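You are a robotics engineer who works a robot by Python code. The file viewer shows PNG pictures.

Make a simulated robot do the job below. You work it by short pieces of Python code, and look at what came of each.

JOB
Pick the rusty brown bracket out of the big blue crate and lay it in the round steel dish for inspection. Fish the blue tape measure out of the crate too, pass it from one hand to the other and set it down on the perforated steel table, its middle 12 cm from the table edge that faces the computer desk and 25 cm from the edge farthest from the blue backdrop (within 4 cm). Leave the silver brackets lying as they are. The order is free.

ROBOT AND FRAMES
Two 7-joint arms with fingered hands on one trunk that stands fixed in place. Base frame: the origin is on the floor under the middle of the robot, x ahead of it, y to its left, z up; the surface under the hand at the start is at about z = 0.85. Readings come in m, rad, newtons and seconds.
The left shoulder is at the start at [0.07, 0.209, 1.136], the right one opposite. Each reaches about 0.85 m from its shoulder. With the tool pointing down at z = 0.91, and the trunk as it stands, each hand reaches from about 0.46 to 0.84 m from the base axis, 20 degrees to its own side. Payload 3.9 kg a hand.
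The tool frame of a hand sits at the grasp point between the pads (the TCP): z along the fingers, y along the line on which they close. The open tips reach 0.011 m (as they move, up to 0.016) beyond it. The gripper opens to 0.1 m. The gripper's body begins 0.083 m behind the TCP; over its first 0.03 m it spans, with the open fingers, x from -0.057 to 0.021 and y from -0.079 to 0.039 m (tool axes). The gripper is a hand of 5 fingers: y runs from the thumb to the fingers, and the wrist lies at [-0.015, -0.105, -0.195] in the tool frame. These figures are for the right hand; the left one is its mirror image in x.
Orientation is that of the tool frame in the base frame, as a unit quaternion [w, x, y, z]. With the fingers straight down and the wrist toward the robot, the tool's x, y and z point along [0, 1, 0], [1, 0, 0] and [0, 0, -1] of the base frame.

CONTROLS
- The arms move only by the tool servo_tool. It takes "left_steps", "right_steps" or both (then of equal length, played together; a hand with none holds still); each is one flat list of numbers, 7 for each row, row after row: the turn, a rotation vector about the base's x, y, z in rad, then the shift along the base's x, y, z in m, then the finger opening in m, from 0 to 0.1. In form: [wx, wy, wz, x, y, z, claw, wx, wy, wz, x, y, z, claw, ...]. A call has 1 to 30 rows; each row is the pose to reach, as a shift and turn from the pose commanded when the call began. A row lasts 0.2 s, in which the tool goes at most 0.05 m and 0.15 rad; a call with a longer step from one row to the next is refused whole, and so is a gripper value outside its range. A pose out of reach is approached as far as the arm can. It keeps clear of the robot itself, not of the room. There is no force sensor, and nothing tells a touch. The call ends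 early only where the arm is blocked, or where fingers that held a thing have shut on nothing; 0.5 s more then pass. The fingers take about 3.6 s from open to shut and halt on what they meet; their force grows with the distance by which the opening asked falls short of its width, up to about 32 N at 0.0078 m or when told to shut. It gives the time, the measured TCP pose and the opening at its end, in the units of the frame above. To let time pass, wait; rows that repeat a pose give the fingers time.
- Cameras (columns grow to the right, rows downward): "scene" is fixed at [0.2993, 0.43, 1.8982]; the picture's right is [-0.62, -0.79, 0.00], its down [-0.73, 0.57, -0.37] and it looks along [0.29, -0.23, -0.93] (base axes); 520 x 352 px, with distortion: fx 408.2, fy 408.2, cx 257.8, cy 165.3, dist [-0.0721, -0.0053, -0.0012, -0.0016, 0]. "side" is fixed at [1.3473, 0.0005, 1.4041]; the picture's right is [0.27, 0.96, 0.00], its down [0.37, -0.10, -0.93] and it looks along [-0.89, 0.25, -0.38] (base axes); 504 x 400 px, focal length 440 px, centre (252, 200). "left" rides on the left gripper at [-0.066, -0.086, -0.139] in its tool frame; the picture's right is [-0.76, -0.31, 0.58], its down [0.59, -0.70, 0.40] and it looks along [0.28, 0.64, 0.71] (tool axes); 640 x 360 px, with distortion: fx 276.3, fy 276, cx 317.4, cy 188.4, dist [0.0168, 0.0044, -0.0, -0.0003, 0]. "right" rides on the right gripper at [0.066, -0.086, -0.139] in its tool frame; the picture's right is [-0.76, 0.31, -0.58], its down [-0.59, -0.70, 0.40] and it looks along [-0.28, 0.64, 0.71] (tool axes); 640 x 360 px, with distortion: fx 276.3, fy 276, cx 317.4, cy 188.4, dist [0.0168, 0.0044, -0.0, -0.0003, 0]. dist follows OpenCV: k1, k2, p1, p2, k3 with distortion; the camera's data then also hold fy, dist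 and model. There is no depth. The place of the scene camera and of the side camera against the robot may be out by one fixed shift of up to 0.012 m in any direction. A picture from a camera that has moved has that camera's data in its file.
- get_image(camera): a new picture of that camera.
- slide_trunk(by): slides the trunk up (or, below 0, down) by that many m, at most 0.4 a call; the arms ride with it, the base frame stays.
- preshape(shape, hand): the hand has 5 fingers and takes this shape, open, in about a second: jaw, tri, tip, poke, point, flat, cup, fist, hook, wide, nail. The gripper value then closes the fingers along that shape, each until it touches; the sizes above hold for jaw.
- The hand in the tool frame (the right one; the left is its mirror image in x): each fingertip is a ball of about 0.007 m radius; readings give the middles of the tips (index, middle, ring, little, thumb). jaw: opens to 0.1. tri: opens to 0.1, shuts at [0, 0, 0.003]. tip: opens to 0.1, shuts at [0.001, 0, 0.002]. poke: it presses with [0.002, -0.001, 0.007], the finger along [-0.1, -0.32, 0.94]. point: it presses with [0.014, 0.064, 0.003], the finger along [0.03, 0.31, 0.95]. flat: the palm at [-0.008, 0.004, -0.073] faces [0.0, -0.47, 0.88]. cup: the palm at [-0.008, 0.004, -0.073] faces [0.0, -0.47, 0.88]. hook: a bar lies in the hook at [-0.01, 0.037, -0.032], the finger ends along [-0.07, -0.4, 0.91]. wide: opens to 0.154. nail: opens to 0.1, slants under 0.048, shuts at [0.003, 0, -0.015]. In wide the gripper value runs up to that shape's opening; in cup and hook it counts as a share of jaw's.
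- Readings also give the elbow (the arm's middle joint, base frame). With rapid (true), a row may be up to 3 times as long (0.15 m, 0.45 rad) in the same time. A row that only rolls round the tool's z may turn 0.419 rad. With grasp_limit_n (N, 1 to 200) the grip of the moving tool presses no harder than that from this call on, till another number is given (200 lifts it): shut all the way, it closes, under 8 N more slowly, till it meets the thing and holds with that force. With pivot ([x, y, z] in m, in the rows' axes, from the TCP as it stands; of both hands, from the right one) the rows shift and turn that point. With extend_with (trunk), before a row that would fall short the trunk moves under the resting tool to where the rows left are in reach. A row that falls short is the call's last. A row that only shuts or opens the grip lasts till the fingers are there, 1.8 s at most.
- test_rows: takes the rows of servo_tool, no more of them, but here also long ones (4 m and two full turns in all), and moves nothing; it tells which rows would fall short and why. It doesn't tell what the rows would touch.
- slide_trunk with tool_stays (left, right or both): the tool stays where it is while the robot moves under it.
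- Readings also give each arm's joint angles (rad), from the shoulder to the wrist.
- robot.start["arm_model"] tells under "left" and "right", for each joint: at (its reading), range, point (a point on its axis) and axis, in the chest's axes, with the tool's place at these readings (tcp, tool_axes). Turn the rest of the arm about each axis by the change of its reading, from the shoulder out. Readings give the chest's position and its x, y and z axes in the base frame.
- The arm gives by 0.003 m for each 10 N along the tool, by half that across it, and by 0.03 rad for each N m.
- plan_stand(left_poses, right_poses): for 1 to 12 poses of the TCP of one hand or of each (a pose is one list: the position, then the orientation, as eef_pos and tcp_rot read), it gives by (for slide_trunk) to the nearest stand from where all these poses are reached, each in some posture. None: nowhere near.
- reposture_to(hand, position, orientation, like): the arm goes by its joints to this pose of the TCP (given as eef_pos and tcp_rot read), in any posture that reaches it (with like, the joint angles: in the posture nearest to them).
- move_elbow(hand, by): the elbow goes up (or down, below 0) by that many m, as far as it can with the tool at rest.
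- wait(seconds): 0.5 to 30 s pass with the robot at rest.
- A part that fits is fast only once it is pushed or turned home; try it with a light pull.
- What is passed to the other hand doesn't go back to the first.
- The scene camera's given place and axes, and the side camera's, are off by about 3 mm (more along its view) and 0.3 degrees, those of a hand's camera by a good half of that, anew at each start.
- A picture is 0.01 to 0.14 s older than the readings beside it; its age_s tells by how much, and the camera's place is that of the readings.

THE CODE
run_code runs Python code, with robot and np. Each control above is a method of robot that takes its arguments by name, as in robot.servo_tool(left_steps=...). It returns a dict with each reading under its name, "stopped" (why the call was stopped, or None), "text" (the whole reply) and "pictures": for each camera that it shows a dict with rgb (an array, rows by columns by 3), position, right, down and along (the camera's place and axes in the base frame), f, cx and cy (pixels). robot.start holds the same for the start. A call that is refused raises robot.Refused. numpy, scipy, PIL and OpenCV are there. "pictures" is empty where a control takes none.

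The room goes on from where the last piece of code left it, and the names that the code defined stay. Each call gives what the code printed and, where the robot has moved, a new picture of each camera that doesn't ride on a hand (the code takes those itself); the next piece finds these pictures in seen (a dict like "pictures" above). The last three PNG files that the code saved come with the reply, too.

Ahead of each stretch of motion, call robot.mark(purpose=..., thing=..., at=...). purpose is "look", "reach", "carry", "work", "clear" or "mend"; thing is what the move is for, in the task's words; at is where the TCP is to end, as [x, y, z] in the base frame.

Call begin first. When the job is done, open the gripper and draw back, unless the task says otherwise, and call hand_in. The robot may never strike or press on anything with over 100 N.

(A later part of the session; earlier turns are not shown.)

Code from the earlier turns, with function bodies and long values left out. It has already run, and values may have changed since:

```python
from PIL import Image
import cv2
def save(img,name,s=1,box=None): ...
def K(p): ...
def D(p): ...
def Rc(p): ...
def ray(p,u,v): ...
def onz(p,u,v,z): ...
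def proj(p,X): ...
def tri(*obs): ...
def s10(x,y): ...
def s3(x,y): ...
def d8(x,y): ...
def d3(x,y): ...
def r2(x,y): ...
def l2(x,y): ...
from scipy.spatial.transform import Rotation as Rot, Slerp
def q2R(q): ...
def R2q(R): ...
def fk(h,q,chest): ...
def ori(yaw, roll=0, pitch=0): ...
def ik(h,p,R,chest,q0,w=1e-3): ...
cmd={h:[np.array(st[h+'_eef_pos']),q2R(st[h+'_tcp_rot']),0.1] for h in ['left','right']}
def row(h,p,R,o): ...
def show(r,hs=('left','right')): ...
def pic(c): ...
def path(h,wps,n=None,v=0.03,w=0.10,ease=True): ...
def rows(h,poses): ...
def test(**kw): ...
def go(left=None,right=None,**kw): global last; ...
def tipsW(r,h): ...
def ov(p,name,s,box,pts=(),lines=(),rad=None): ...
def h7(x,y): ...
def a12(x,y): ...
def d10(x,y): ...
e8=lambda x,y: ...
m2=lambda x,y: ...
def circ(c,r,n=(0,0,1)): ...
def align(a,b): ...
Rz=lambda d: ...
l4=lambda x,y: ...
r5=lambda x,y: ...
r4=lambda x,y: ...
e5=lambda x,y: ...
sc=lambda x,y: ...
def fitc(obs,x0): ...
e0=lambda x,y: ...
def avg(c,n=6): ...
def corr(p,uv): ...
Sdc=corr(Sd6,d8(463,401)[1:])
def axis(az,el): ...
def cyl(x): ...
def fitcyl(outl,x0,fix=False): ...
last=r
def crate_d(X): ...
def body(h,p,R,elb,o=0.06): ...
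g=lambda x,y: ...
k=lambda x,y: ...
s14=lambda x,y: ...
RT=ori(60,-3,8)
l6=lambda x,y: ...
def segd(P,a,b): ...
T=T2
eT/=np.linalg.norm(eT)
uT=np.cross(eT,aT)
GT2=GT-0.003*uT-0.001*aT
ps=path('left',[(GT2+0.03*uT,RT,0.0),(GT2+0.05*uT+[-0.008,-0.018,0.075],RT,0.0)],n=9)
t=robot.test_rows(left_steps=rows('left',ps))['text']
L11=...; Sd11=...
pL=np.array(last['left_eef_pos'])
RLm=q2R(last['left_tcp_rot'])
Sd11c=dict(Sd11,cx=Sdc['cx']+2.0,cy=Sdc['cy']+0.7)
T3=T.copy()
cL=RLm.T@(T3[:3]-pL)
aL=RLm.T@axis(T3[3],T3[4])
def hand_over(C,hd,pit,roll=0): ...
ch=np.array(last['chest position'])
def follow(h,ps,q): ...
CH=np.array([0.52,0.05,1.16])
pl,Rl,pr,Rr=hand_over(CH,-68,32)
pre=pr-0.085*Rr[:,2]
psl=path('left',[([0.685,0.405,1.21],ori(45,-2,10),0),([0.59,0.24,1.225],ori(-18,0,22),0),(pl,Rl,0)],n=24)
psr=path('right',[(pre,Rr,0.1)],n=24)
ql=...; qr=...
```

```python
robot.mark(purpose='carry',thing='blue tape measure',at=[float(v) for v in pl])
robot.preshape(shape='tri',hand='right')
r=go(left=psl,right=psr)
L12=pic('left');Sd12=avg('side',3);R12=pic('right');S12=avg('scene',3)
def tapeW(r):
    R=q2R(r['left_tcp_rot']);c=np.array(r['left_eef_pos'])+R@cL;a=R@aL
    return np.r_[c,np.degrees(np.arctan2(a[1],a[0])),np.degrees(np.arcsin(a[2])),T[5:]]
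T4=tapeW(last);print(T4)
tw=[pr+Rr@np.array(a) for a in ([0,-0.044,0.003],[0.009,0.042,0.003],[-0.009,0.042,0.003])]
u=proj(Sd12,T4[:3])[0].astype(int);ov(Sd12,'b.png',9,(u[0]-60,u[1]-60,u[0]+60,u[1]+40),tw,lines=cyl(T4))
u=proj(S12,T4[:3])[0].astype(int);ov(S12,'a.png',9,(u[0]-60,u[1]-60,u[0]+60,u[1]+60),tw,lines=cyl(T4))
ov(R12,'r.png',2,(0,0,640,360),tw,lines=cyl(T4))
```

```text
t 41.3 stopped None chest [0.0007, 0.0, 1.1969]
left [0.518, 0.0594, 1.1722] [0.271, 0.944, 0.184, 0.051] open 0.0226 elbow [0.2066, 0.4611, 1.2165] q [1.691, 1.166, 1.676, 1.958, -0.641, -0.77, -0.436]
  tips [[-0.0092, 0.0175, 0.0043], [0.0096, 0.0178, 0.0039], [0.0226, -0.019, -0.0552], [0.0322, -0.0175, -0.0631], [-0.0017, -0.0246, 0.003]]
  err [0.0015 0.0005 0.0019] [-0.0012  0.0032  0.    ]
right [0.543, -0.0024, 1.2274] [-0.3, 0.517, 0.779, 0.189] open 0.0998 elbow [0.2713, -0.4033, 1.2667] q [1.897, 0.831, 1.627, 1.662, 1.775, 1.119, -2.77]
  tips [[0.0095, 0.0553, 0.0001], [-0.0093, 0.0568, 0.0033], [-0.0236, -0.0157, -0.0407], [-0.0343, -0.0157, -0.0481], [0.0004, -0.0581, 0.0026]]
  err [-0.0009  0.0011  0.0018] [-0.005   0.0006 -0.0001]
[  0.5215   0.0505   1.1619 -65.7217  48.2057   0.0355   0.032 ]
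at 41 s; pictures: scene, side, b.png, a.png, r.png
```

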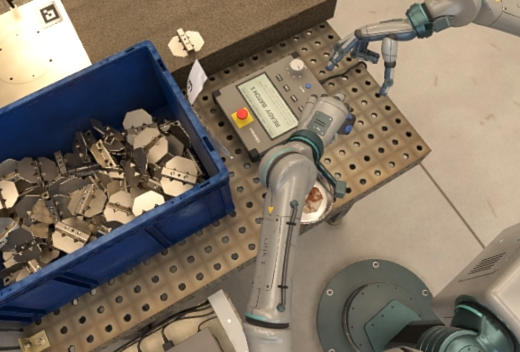

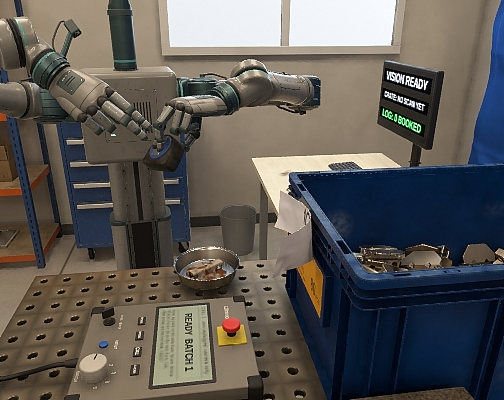

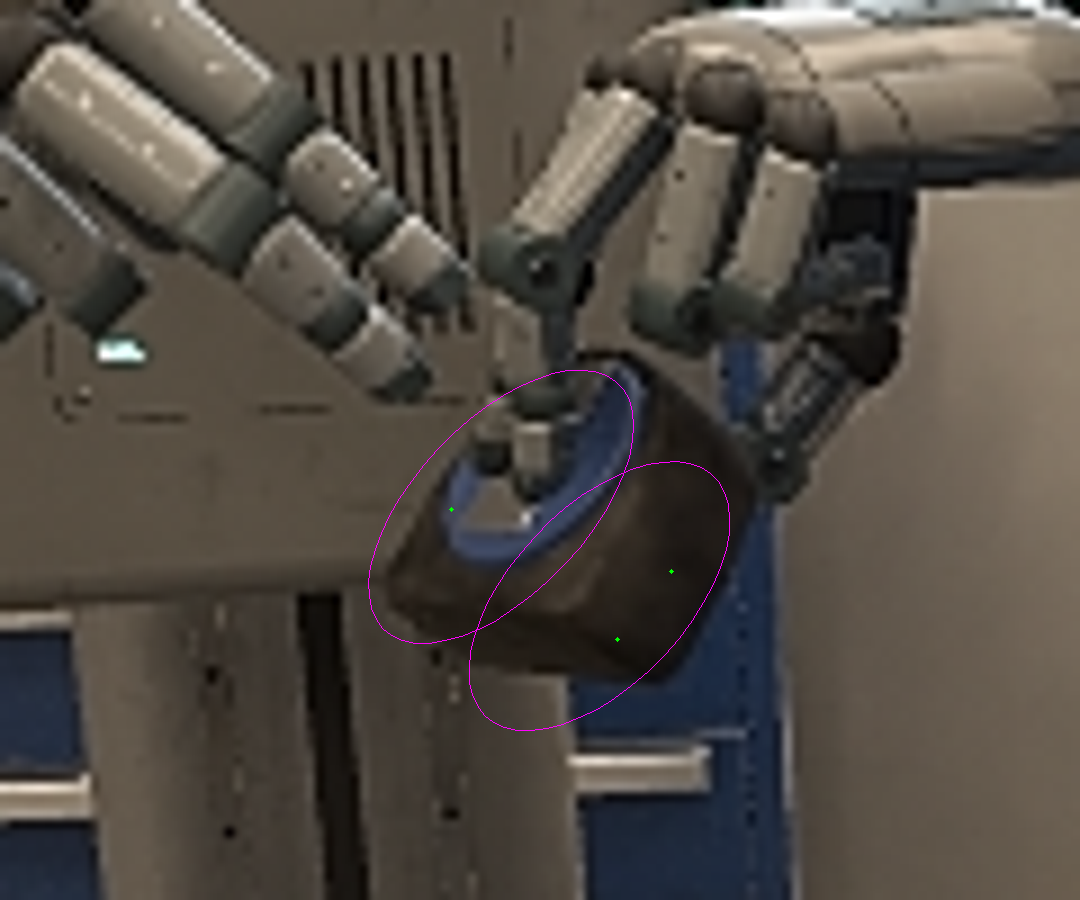

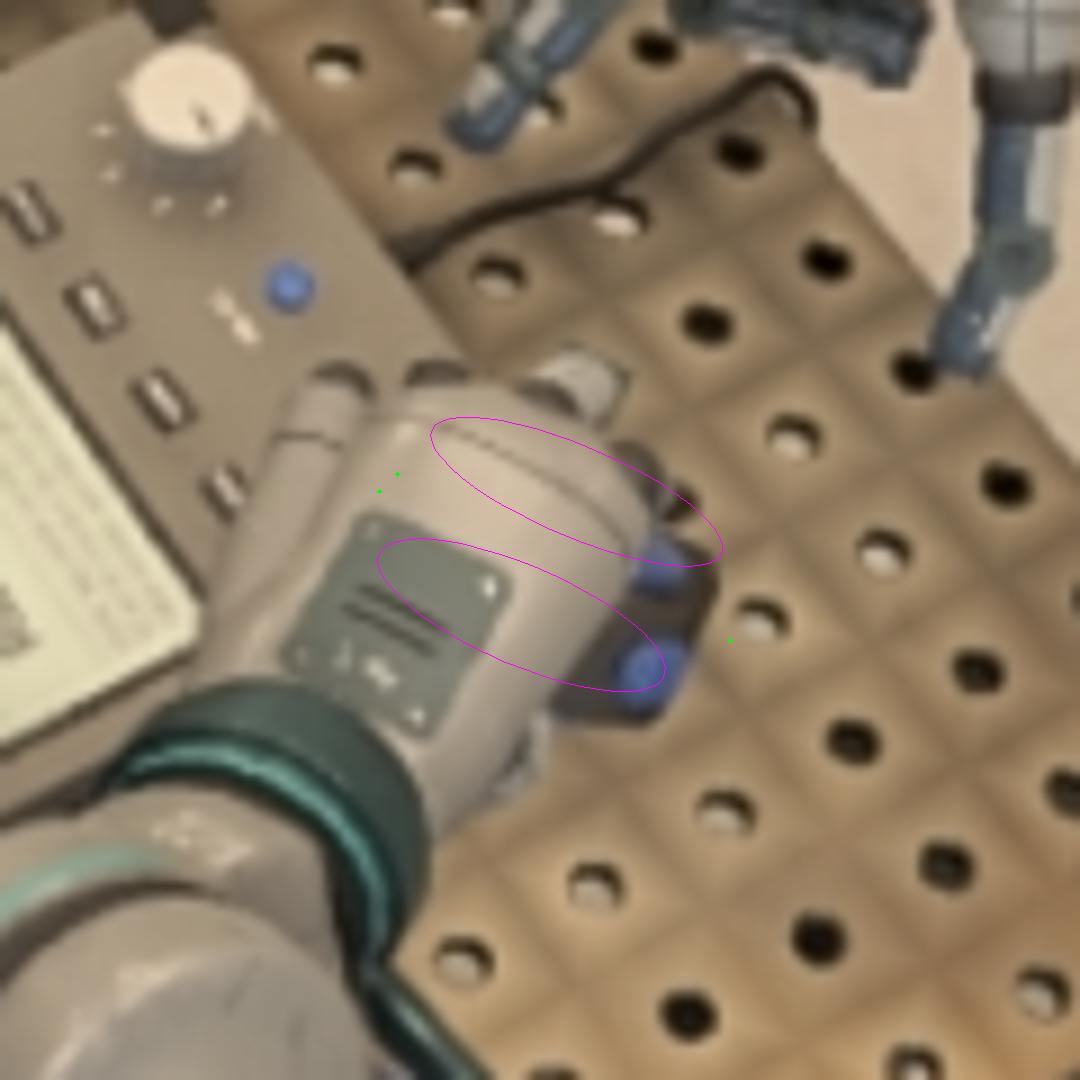

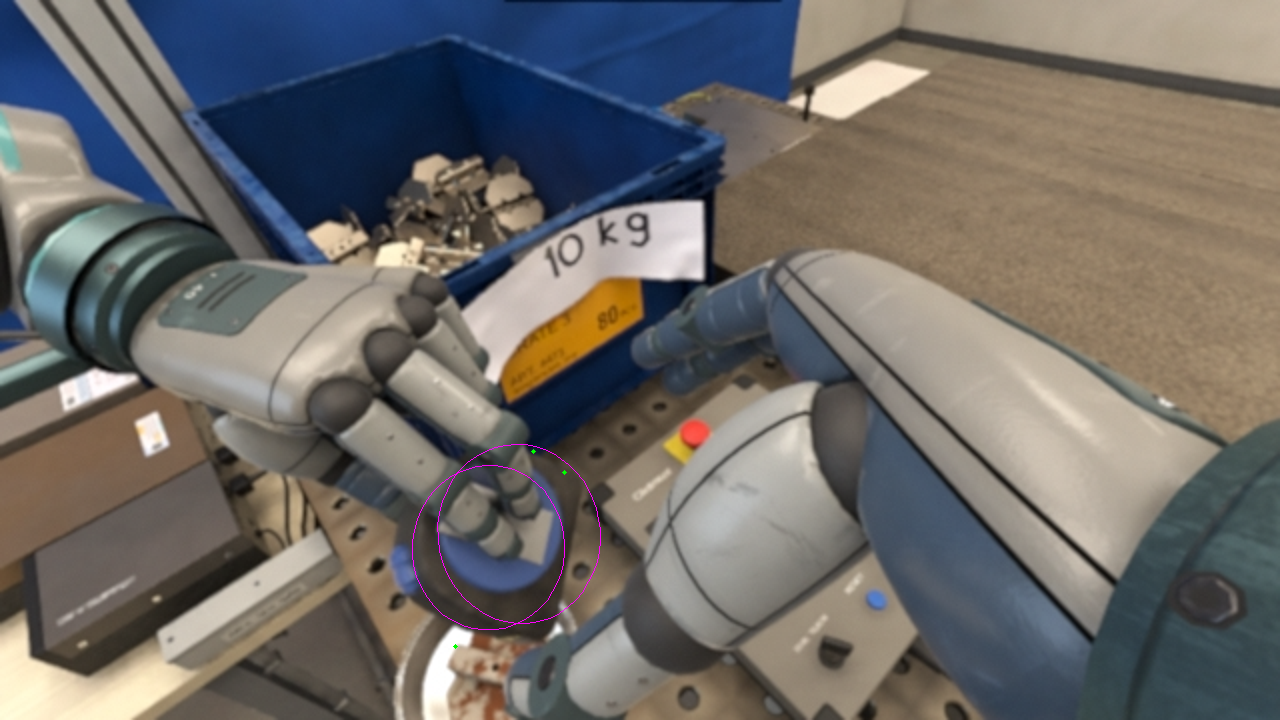

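```python
def gam(p,g=0.55): q=dict(p);q['rgb']=(255*(p['rgb']/255.)**g).astype(np.uint8);return q
R12=avg('right',5);Sd12=avg('side',5)
ov(gam(R12),'r.png',8,(180,200,320,335),list(tipsW(last,'left')[:2]))
u=proj(Sd12,T4[:3])[0].astype(int);sbox=(u[0]-35,u[1]-40,u[0]+40,u[1]+30);print(sbox)
ov(gam(Sd12),'b.png',14,sbox,list(tipsW(last,'left')[:2])+list(tipsW(last,'right')[:2]),rad=0.007)
def rect(p,O,X,Y,half=0.06,n=600):
    g=np.linspace(-half,half,n);a,b=np.meshgrid(g,-g)
    uv=proj(p,O+a.reshape(-1,1)*X+b.reshape(-1,1)*Y).astype(np.float32).reshape(n,n,2)
    im=cv2.remap(p['rgb'],uv[...,0],uv[...,1],cv2.INTER_CUBIC)
    for i in range(0,n,50):
        for j in range(0,n,50): cv2.circle(im,(i,j),3 if i==j==n//2 else 1,(0,255,0),-1)
    return im
a4=axis(T4[3],T4[4])
Sd12c=dict(Sd12,cx=252+1.3,cy=200-1.6)
O=T4[:3]+0.016*a4
Image.fromarray(np.hstack([rect(gam(p),O,-Rr[:,0],Rr[:,1]) for p in (R12,Sd12c)])).save('c.png')
```

```text
(np.int64(125), np.int64(116), np.int64(200), np.int64(186))
at 41 s; pictures: r.png, b.png, c.png
```

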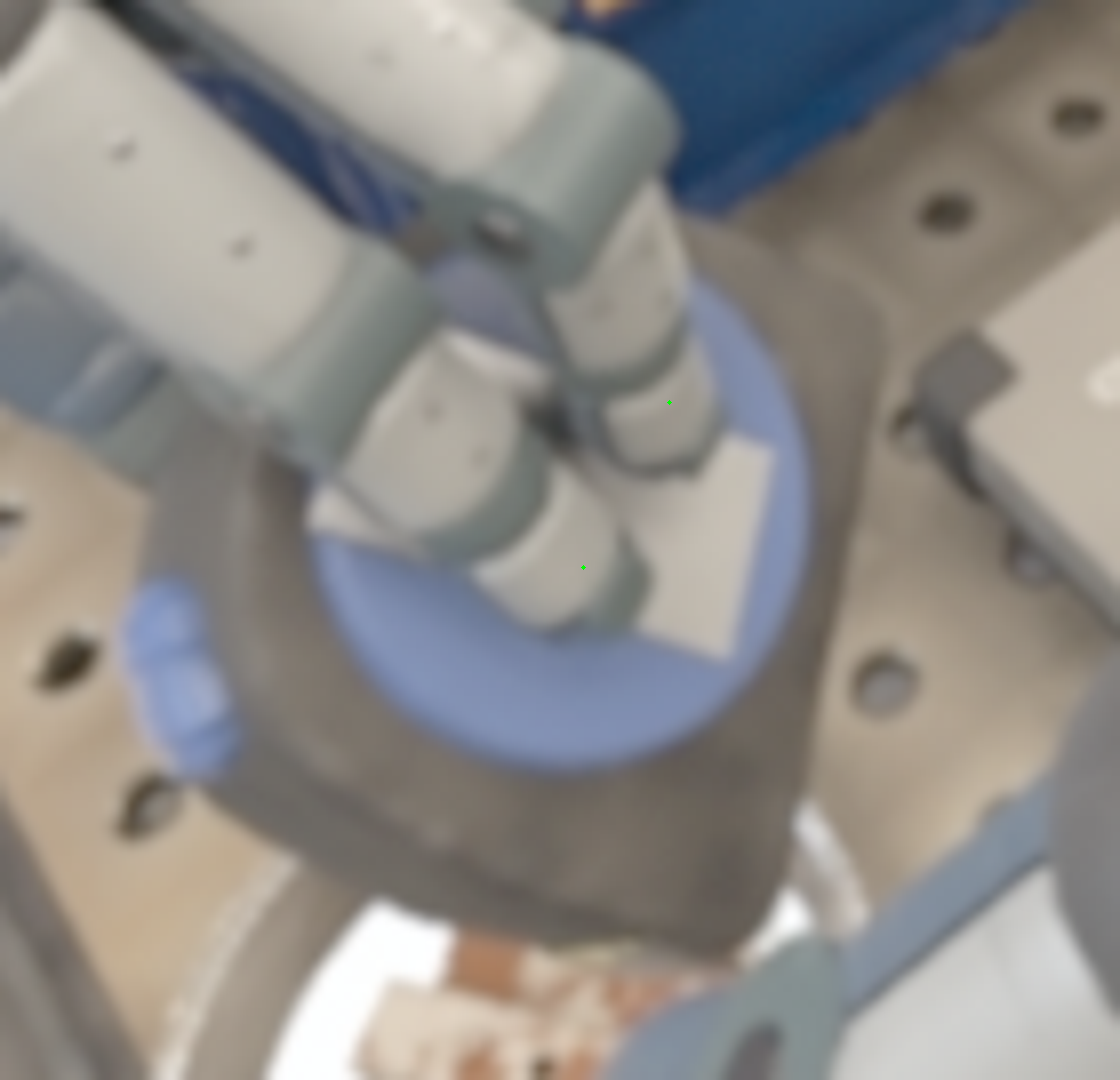

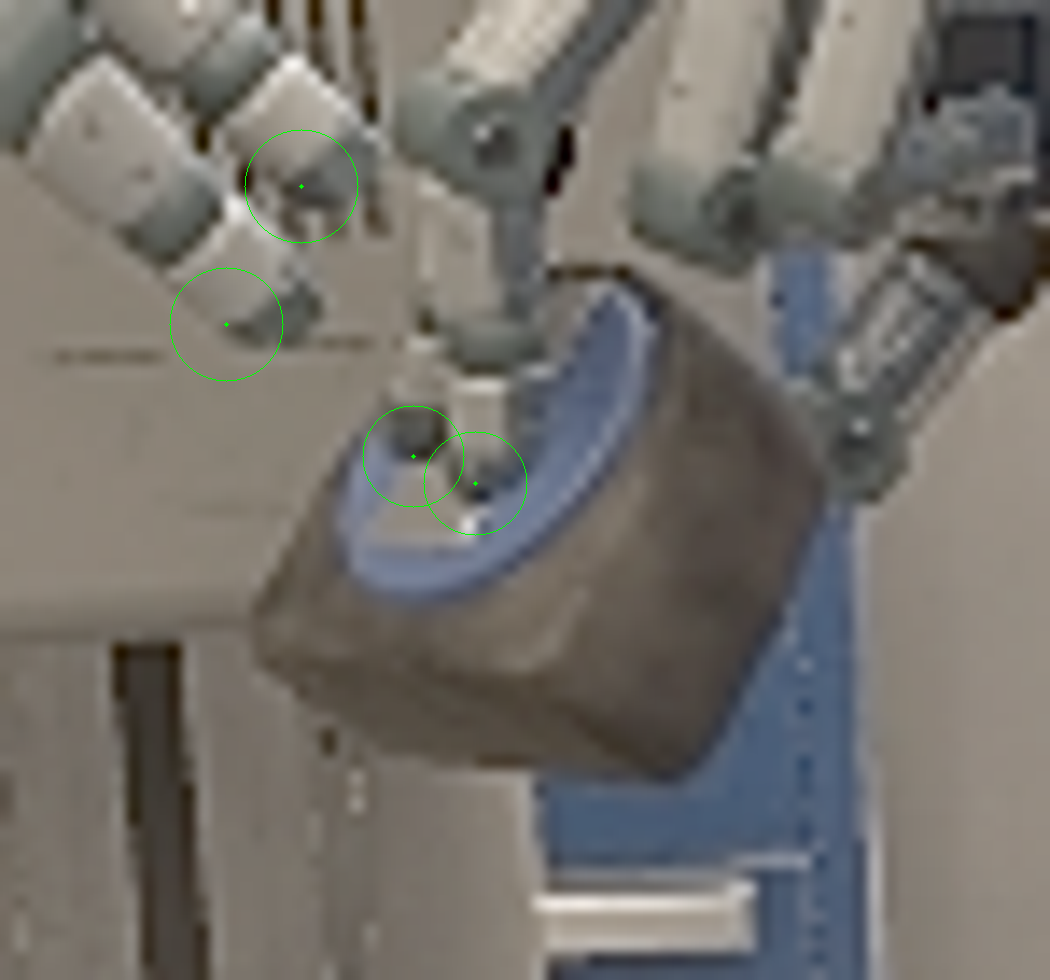

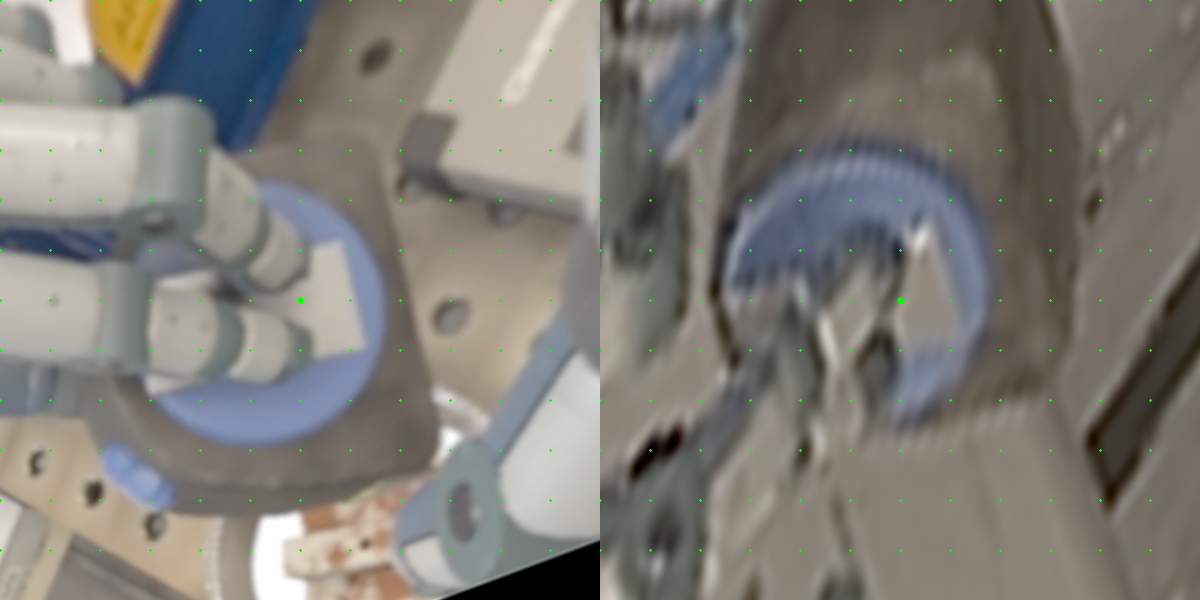

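```python
Rr2=Rot.from_rotvec(a4*np.radians(9)).as_matrix()@Rr
cG=T4[:3]-0.001*Rr[:,1]-0.0015*a4
pr2=cG+0.003*a4-np.array([-0.0005,0.0008,0.0016])
ps=path('right',[(pr2+0.03*a4,Rot.from_rotvec(a4*np.radians(8)).as_matrix()@Rr,0.1),(pr2,Rr2,0.094)],n=8)
print(follow('right',ps,np.array(last['right_joint angles'])))
t=robot.test_rows(right_steps=rows('right',ps))['text'];print(t)
if t.startswith('every row'):
    robot.mark(purpose='reach',thing='blue tape measure',at=[float(v) for v in pr2])
    r=go(right=ps)
    R13=pic('right');Sd13=pic('side');L13=pic('left')
    ov(gam(Sd13,.7),'b.png',10,(110,100,210,190),tipsW(last,'right'))
    ov(gam(R13,.7),'r.png',2,(0,0,640,360),tipsW(last,'right'))
    ov(gam(L13,.7),'l.png',2,(0,0,640,360),tipsW(last,'right'))
```

```text
(array([ 1.7451,  0.8088,  1.6172,  1.7985,  1.7549,  0.8568, -2.7608]), np.float64(3.744885039752597e-07))
every row is in reach
right fingertips at the last pose, as now bent (base frame): [[0.566, 0.082, 1.174], [0.574, 0.074, 1.16], [0.53, 0.001, 1.177], [0.536, -0.01, 1.175], [0.471, 0.022, 1.156]]
t 43.4 stopped None chest [0.0009, -0.0001, 1.1969]
right [0.5227, 0.049, 1.1627] [-0.287, 0.456, 0.815, 0.214] open 0.0931 elbow [0.2841, -0.3949, 1.2371] q [1.747, 0.808, 1.616, 1.798, 1.752, 0.859, -2.751]
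  tips [[0.0089, 0.0527, 0.001], [-0.0092, 0.0538, 0.004], [-0.0228, -0.0173, -0.0409], [-0.0326, -0.0157, -0.0481], [0.0005, -0.054, 0.0034]]
  err [0.0012 0.0006 0.0013] [ 0.0004  0.0051 -0.0049]
at 43 s; pictures: scene, side, b.png, r.png, l.png
```

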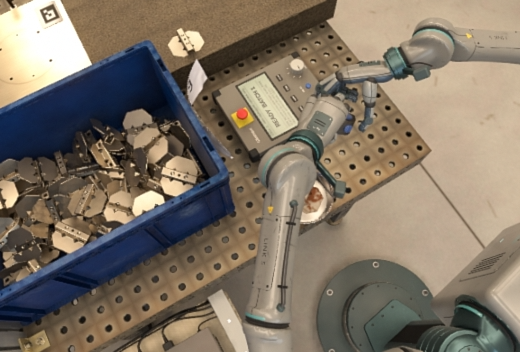

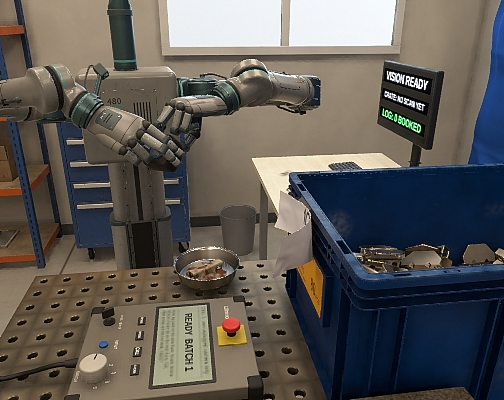

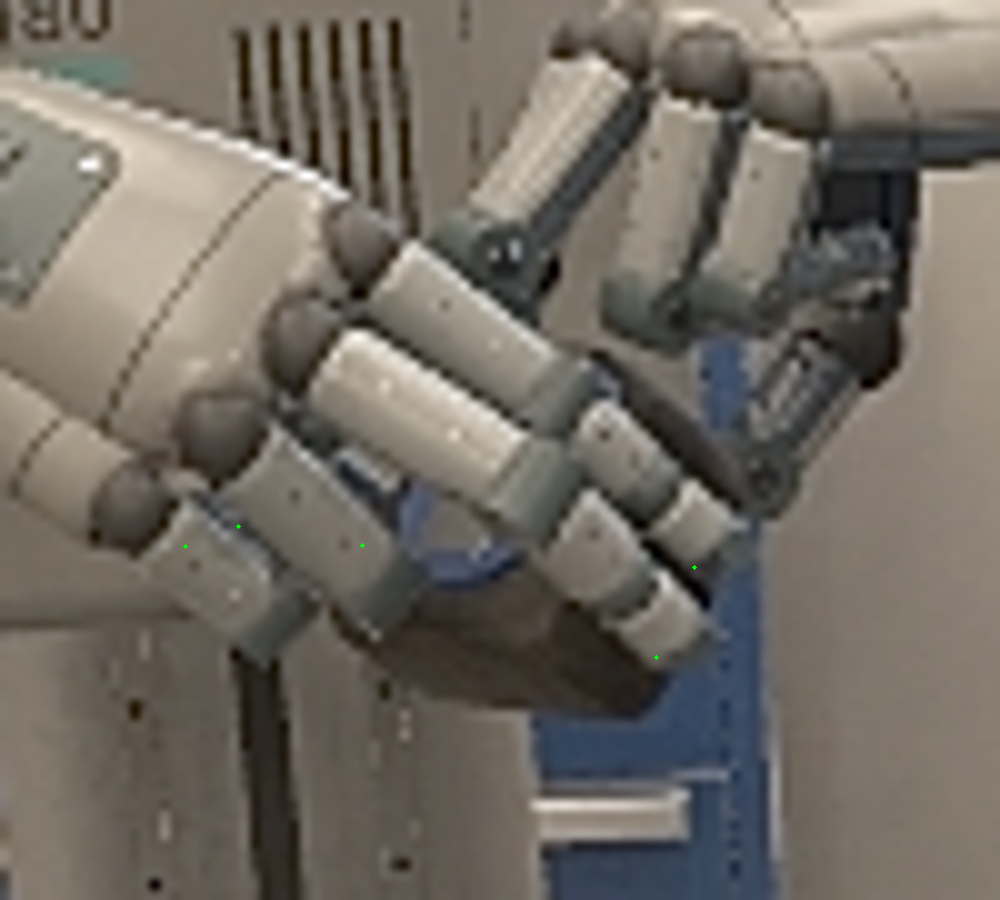

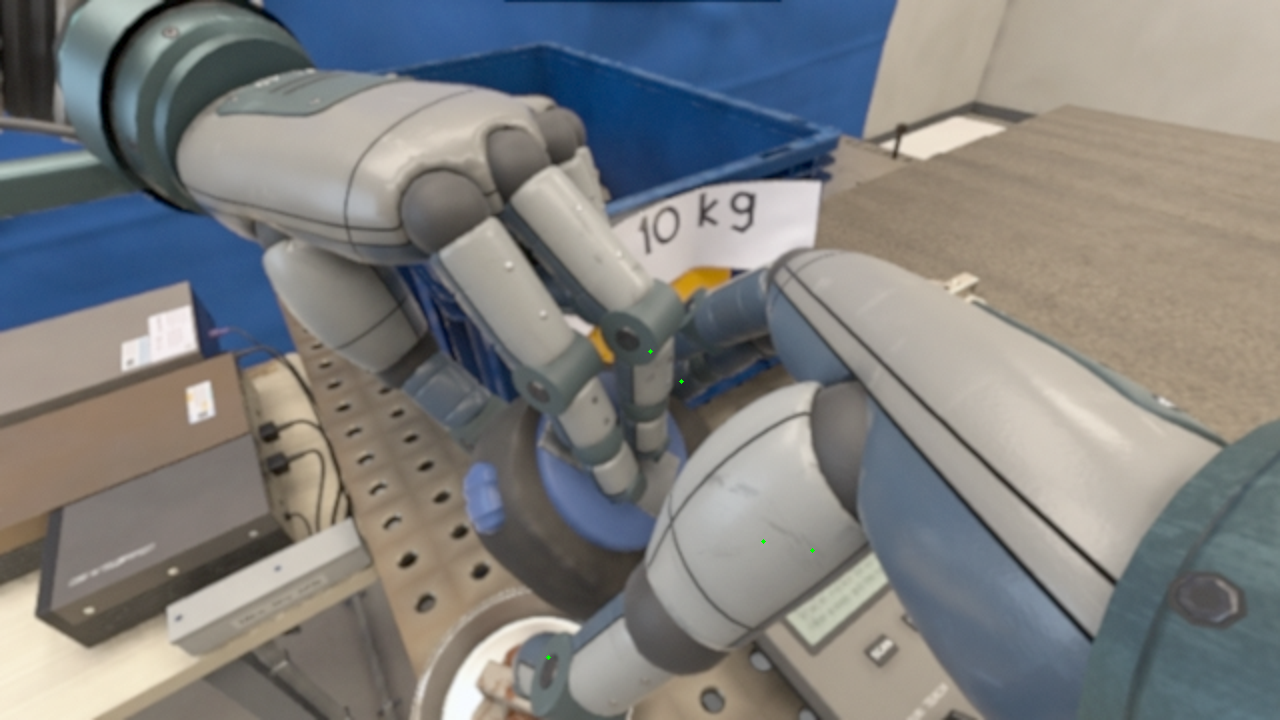

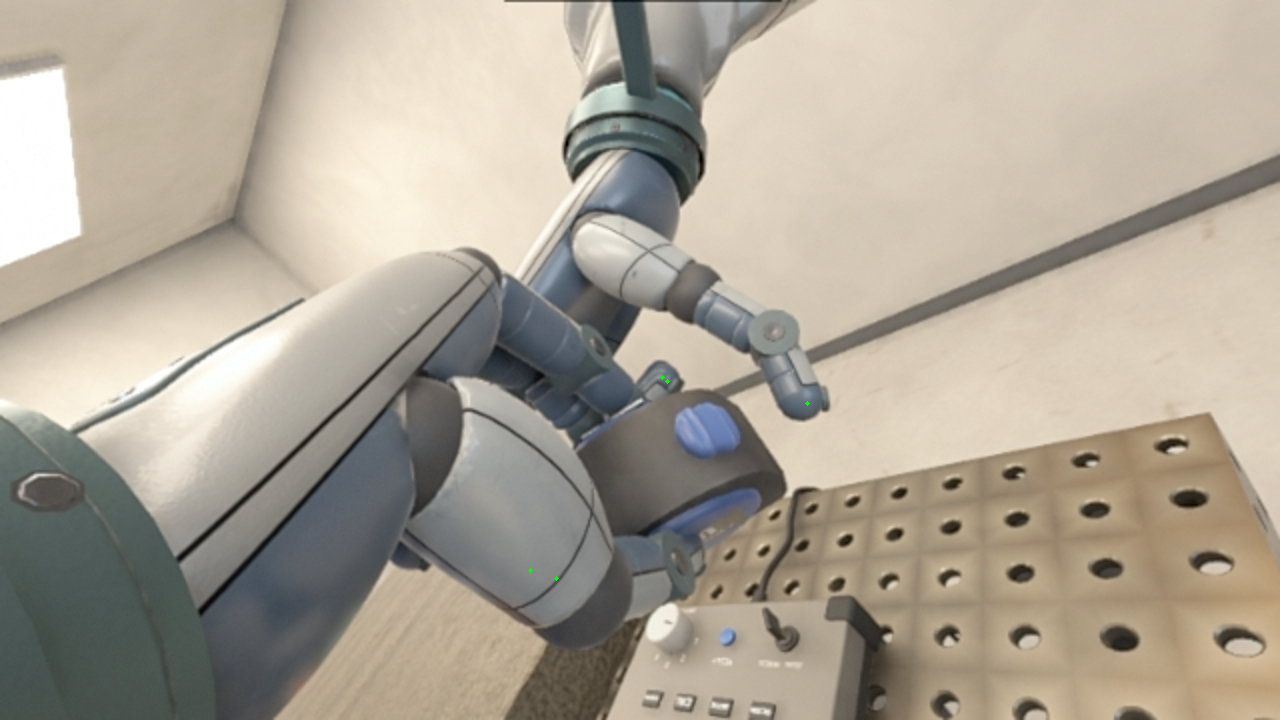

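```python
r=go(right=[(pr2,Rr2,0.0)],grasp_limit_n=22);show(r,['left'])
R14=pic('right');Sd14=pic('side');L14=pic('left')
ov(gam(Sd14,.7),'b.png',10,(110,100,210,190),tipsW(last,'right'))
ov(gam(R14,.7),'r.png',2,(0,0,640,360),tipsW(last,'right'))
ov(gam(L14,.7),'l.png',2,(0,0,640,360),tipsW(last,'right'))
```

```text
t 45.3 stopped None chest [0.0009, -0.0002, 1.1969]
right [0.5223, 0.0488, 1.1635] [-0.288, 0.454, 0.816, 0.214] open 0.0625 elbow [0.287, -0.3979, 1.2378] q [1.745, 0.805, 1.621, 1.791, 1.759, 0.864, -2.766]
  tips [[0.0089, 0.0384, 0.0041], [-0.0091, 0.0399, 0.0037], [-0.0234, -0.0189, -0.0478], [-0.0323, -0.0185, -0.0562], [0.0006, -0.0425, 0.0029]]
  err [0.0008 0.0004 0.0021] [ 0.002   0.0053 -0.0003]
t 45.3 stopped None chest [0.0009, -0.0002, 1.1969]
left [0.5165, 0.0587, 1.1719] [0.271, 0.944, 0.183, 0.05] open 0.0227 elbow [0.2066, 0.4611, 1.2165] q [1.691, 1.168, 1.677, 1.96, -0.639, -0.775, -0.435]
  tips [[-0.0078, 0.0178, 0.0041], [0.0096, 0.0178, 0.0039], [0.0226, -0.019, -0.0552], [0.0322, -0.0175, -0.0631], [-0.0001, -0.0254, 0.0032]]
  err [ 0.     -0.0002  0.0016] [-0.0015  0.0046 -0.0024]
at 45 s; pictures: scene, side, b.png, r.png, l.png
```

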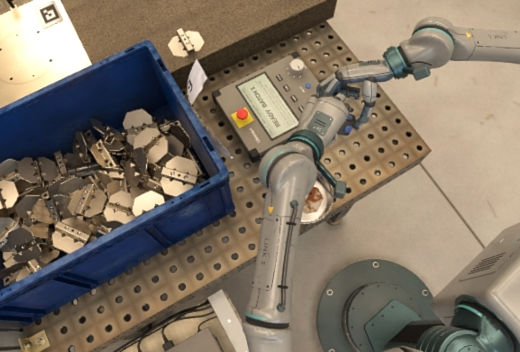

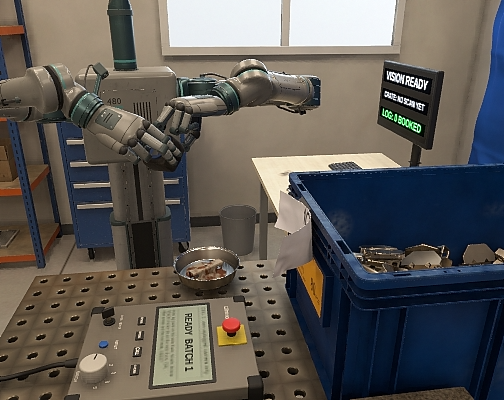

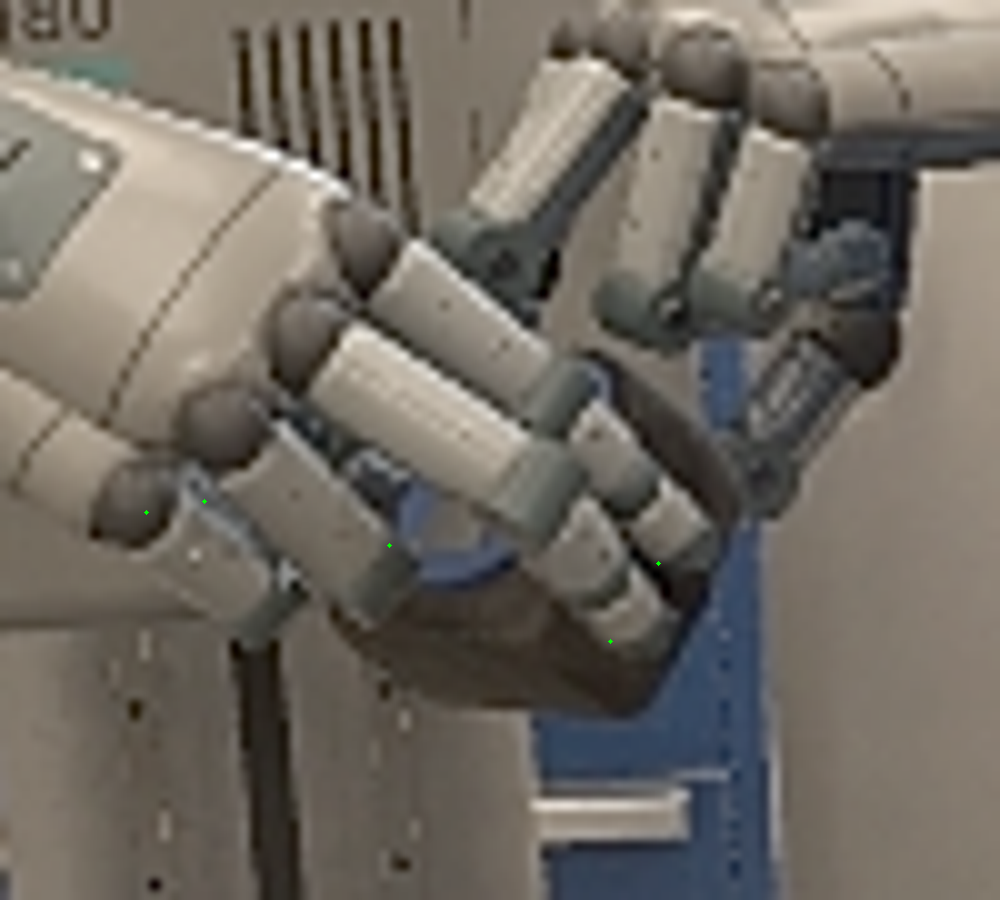

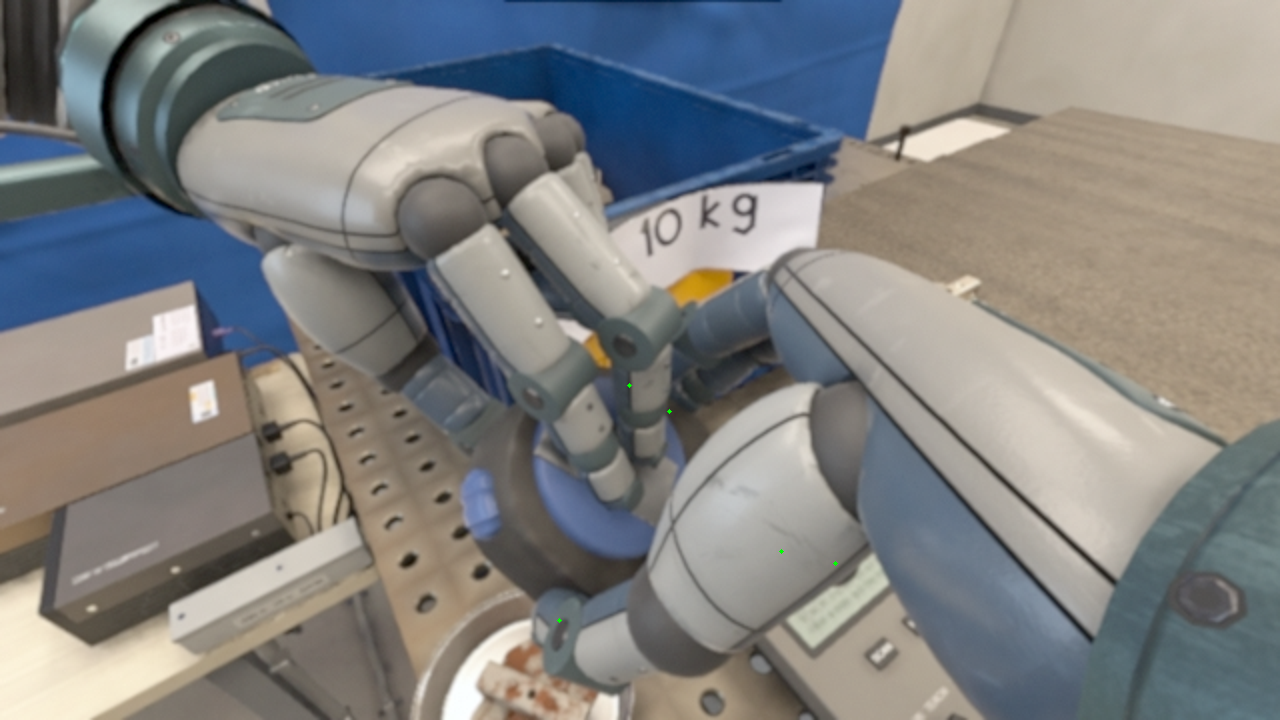

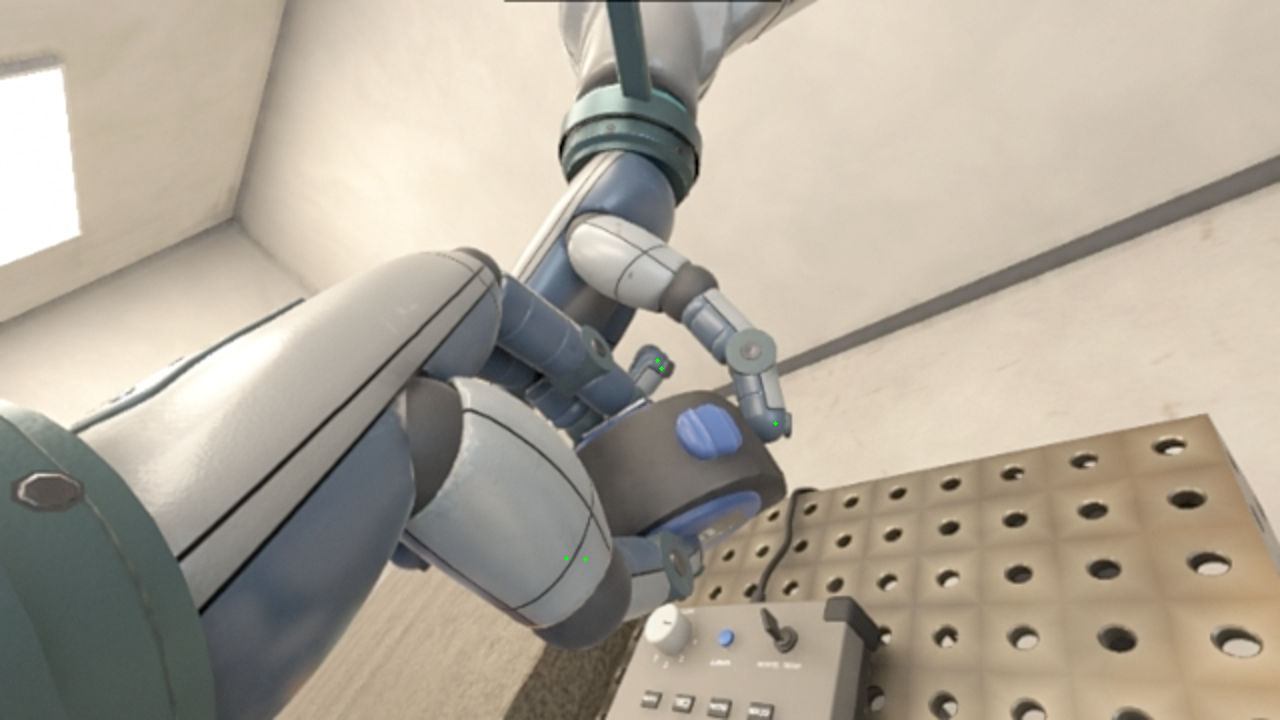

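```python
uH=Rr[:,0];rest=np.array([0.45,0.21,1.23])
robot.mark(purpose='clear',thing='blue tape measure',at=[float(v) for v in rest])
ps=[(pl,Rl,0.056)]
keep=cmd['left'][2];cmd['left'][2]=0.056
ps+=path('left',[(pl+0.055*uH,Rl,0.064),(rest,ori(-60,0,26),0.095)],n=9);cmd['left'][2]=keep
t=robot.test_rows(left_steps=rows('left',ps))['text'];print(t)
if t.startswith('every row'):
    r=go(left=ps);show(r,['right'])
    R15=pic('right');Sd15=pic('side');L15=pic('left');S15=pic('scene')
    ov(gam(Sd15,.7),'b.png',10,(110,100,210,190),tipsW(last,'right'))
    ov(gam(R15,.7),'r.png',2,(0,0,640,360),tipsW(last,'right'))
    ov(gam(L15,.7),'l.png',2,(0,0,640,360),tipsW(last,'right'))
for a in [(1206,414),(1279,540),(800,490)]: print(onz(L14,a[0]/2-.5,a[1]/2-.5,0.8485))
```

```text
every row is in reach
left fingertips at the last pose, as now bent (base frame): [[0.452, 0.191, 1.236], [0.467, 0.199, 1.236], [0.449, 0.257, 1.273], [0.456, 0.263, 1.281], [0.439, 0.229, 1.218]]
t 48.7 stopped None chest [0.0006, 0.0, 1.1969]
left [0.4486, 0.2116, 1.2314] [0.218, 0.941, 0.252, 0.058] open 0.0954 elbow [0.0945, 0.4993, 1.2104] q [1.888, 1.576, 1.745, 2.033, -0.44, -1.227, -0.227]
  tips [[-0.0093, 0.0541, 0.0004], [0.009, 0.0545, 0.0041], [0.0245, -0.0168, -0.0411], [0.0338, -0.0163, -0.048], [0.0007, -0.0559, 0.0031]]
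  err [-0.0014  0.0016  0.0014] [-0.0015 -0.     -0.0004]
t 48.7 stopped None chest [0.0006, 0.0, 1.1969]
right [0.5219, 0.0485, 1.1621] [-0.288, 0.454, 0.816, 0.214] open 0.0612 elbow [0.2883, -0.3962, 1.2375] q [1.744, 0.806, 1.62, 1.794, 1.759, 0.864, -2.766]
  tips [[0.0089, 0.0384, 0.0041], [-0.0091, 0.0399, 0.0037], [-0.0231, -0.0188, -0.055], [-0.032, -0.0172, -0.0629], [-0.0003, -0.0432, 0.0041]]
  err [0.0004 0.0001 0.0007] [ 0.002   0.0053 -0.0003]
[ 0.3749 -0.2575  0.8485]
[ 0.3821 -0.1446  0.8485]
[ 0.7196 -0.3111  0.8485]
at 49 s; pictures: scene, side, b.png, r.png, l.png
```

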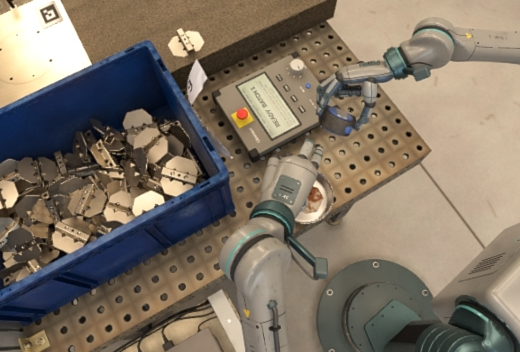

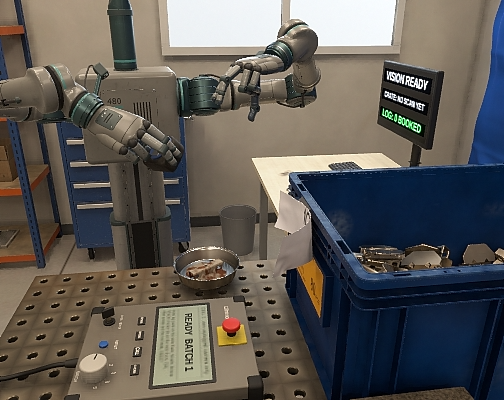

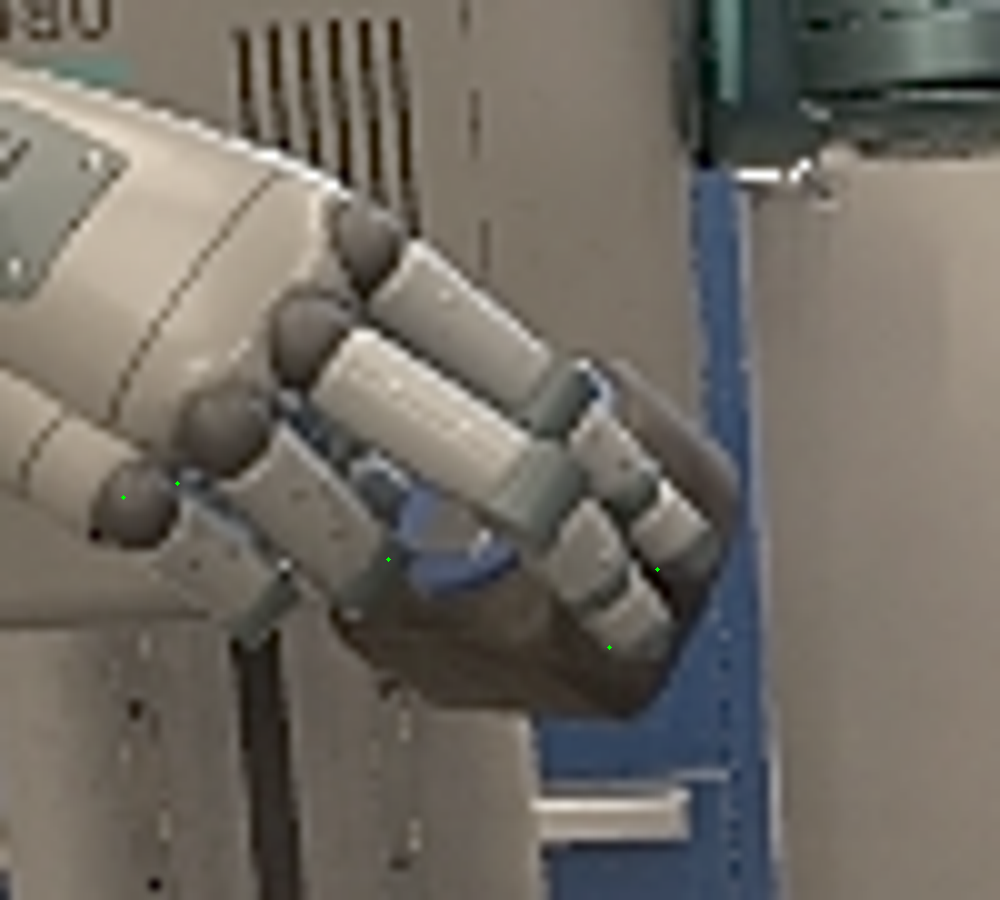

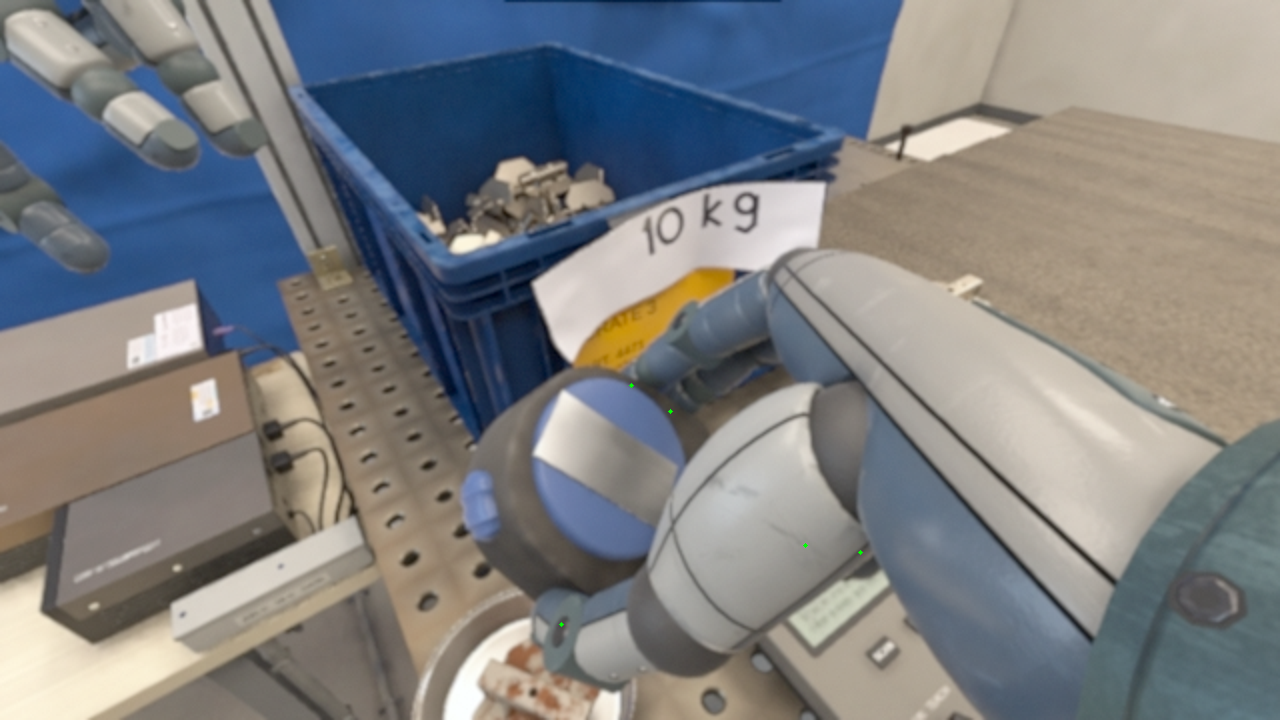

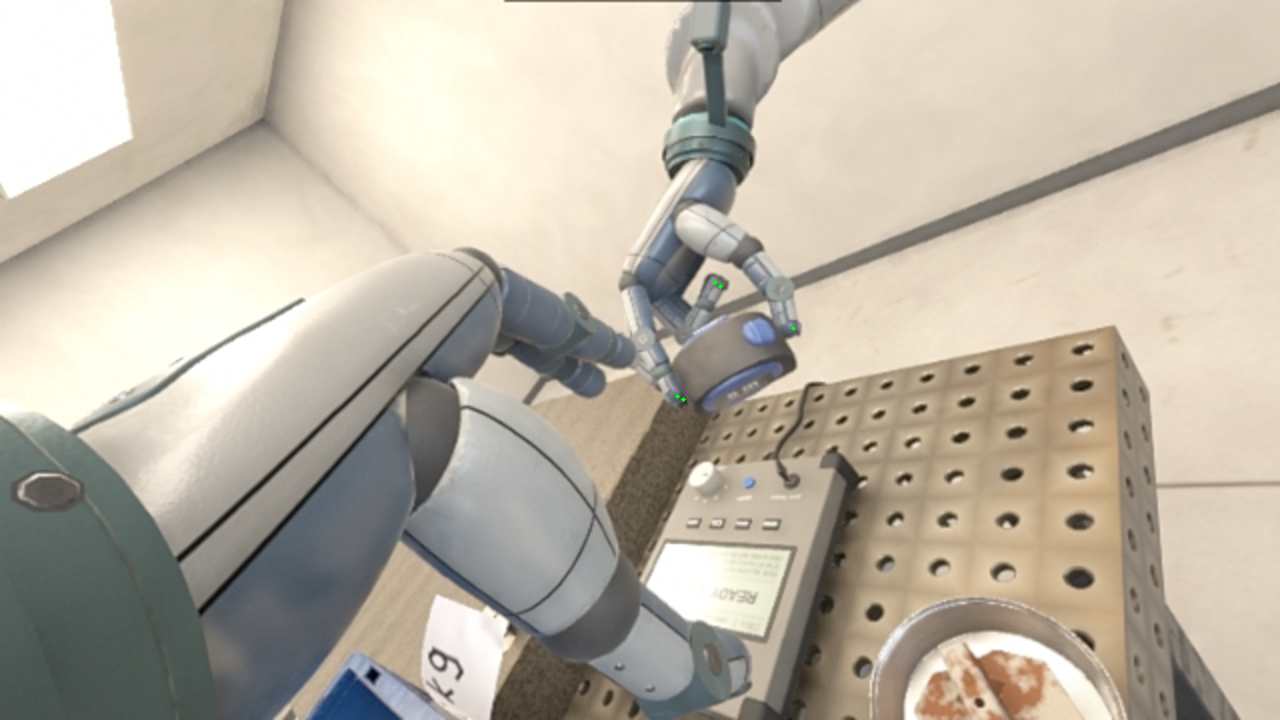

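```python
f15=lambda x,y:(L15,x/2-.5,y/2-.5);g15=lambda x,y:(R15,x/2-.5,y/2-.5)
print(tri(f15(1114,326),s3(1294,452),d3(105,829)))
for z in (0.8485,0.853):
    print(z,[onz(*f15(*a),z)[:2] for a in [(1114,326),(1122,600),(830,384)]],[onz(*g15(*a),z)[:2] for a in [(277,281),(412,680)]])
    X=np.array([onz(*f15(*a),z) for a in [(1083,348),(1082,384),(1081,425),(1080,470),(1079,521),(1078,578)]]);print(np.linalg.norm(X[-1]-X[0])/5,X[0])
corner=np.array([0.370,-0.252]);ang=np.radians(7.7)
tx=np.array([np.cos(ang),-np.sin(ang)]);ty=np.array([np.sin(ang),np.cos(ang)])
goal=corner+0.12*tx+0.25*ty;print(goal)
pR=np.array(last['right_eef_pos']);RRm=q2R(last['right_tcp_rot'])
cR=np.array([0.006,-0.002,0.004])
ls=[circ(pR+RRm@(cR+[0.002,0,s*0.017]),0.026,RRm[:,2]) for s in (-1,1)]
ov(gam(L15,.7),'l.png',8,(300,120,420,230),lines=ls)
ov(gam(R15,.7),'r.png',6,(210,160,390,340),lines=ls)
g3=np.r_[goal,0.85]
ov(S15,'a.png',4,(230,60,460,260),[g3],lines=[circ(g3,0.04),[np.r_[corner+0.5*ty,.85],np.r_[corner,.85],np.r_[corner+0.4*tx,.85]]])
```

```text
(array([ 0.3693, -0.2469,  0.8547]), [array([ 3.8, -0.9]), array([-1. , -1.8]), array([0.6, 0.1])])
0.8485 [array([ 0.3755, -0.2545]), array([0.4123, 0.0321]), array([ 0.6867, -0.295 ])] [array([0.5289, 0.9379]), array([0.426, 0.215])]
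0.05029109004555541 [ 0.4021 -0.2345  0.8485]
0.853 [array([ 0.375 , -0.2492]), array([0.4114, 0.0347]), array([ 0.6832, -0.2894])] [array([0.5282, 0.9282]), array([0.4263, 0.2125])]
0.04980865579868908 [ 0.4014 -0.2294  0.853 ]
[ 0.5224 -0.0203]
at 49 s; pictures: l.png, r.png, a.png
```

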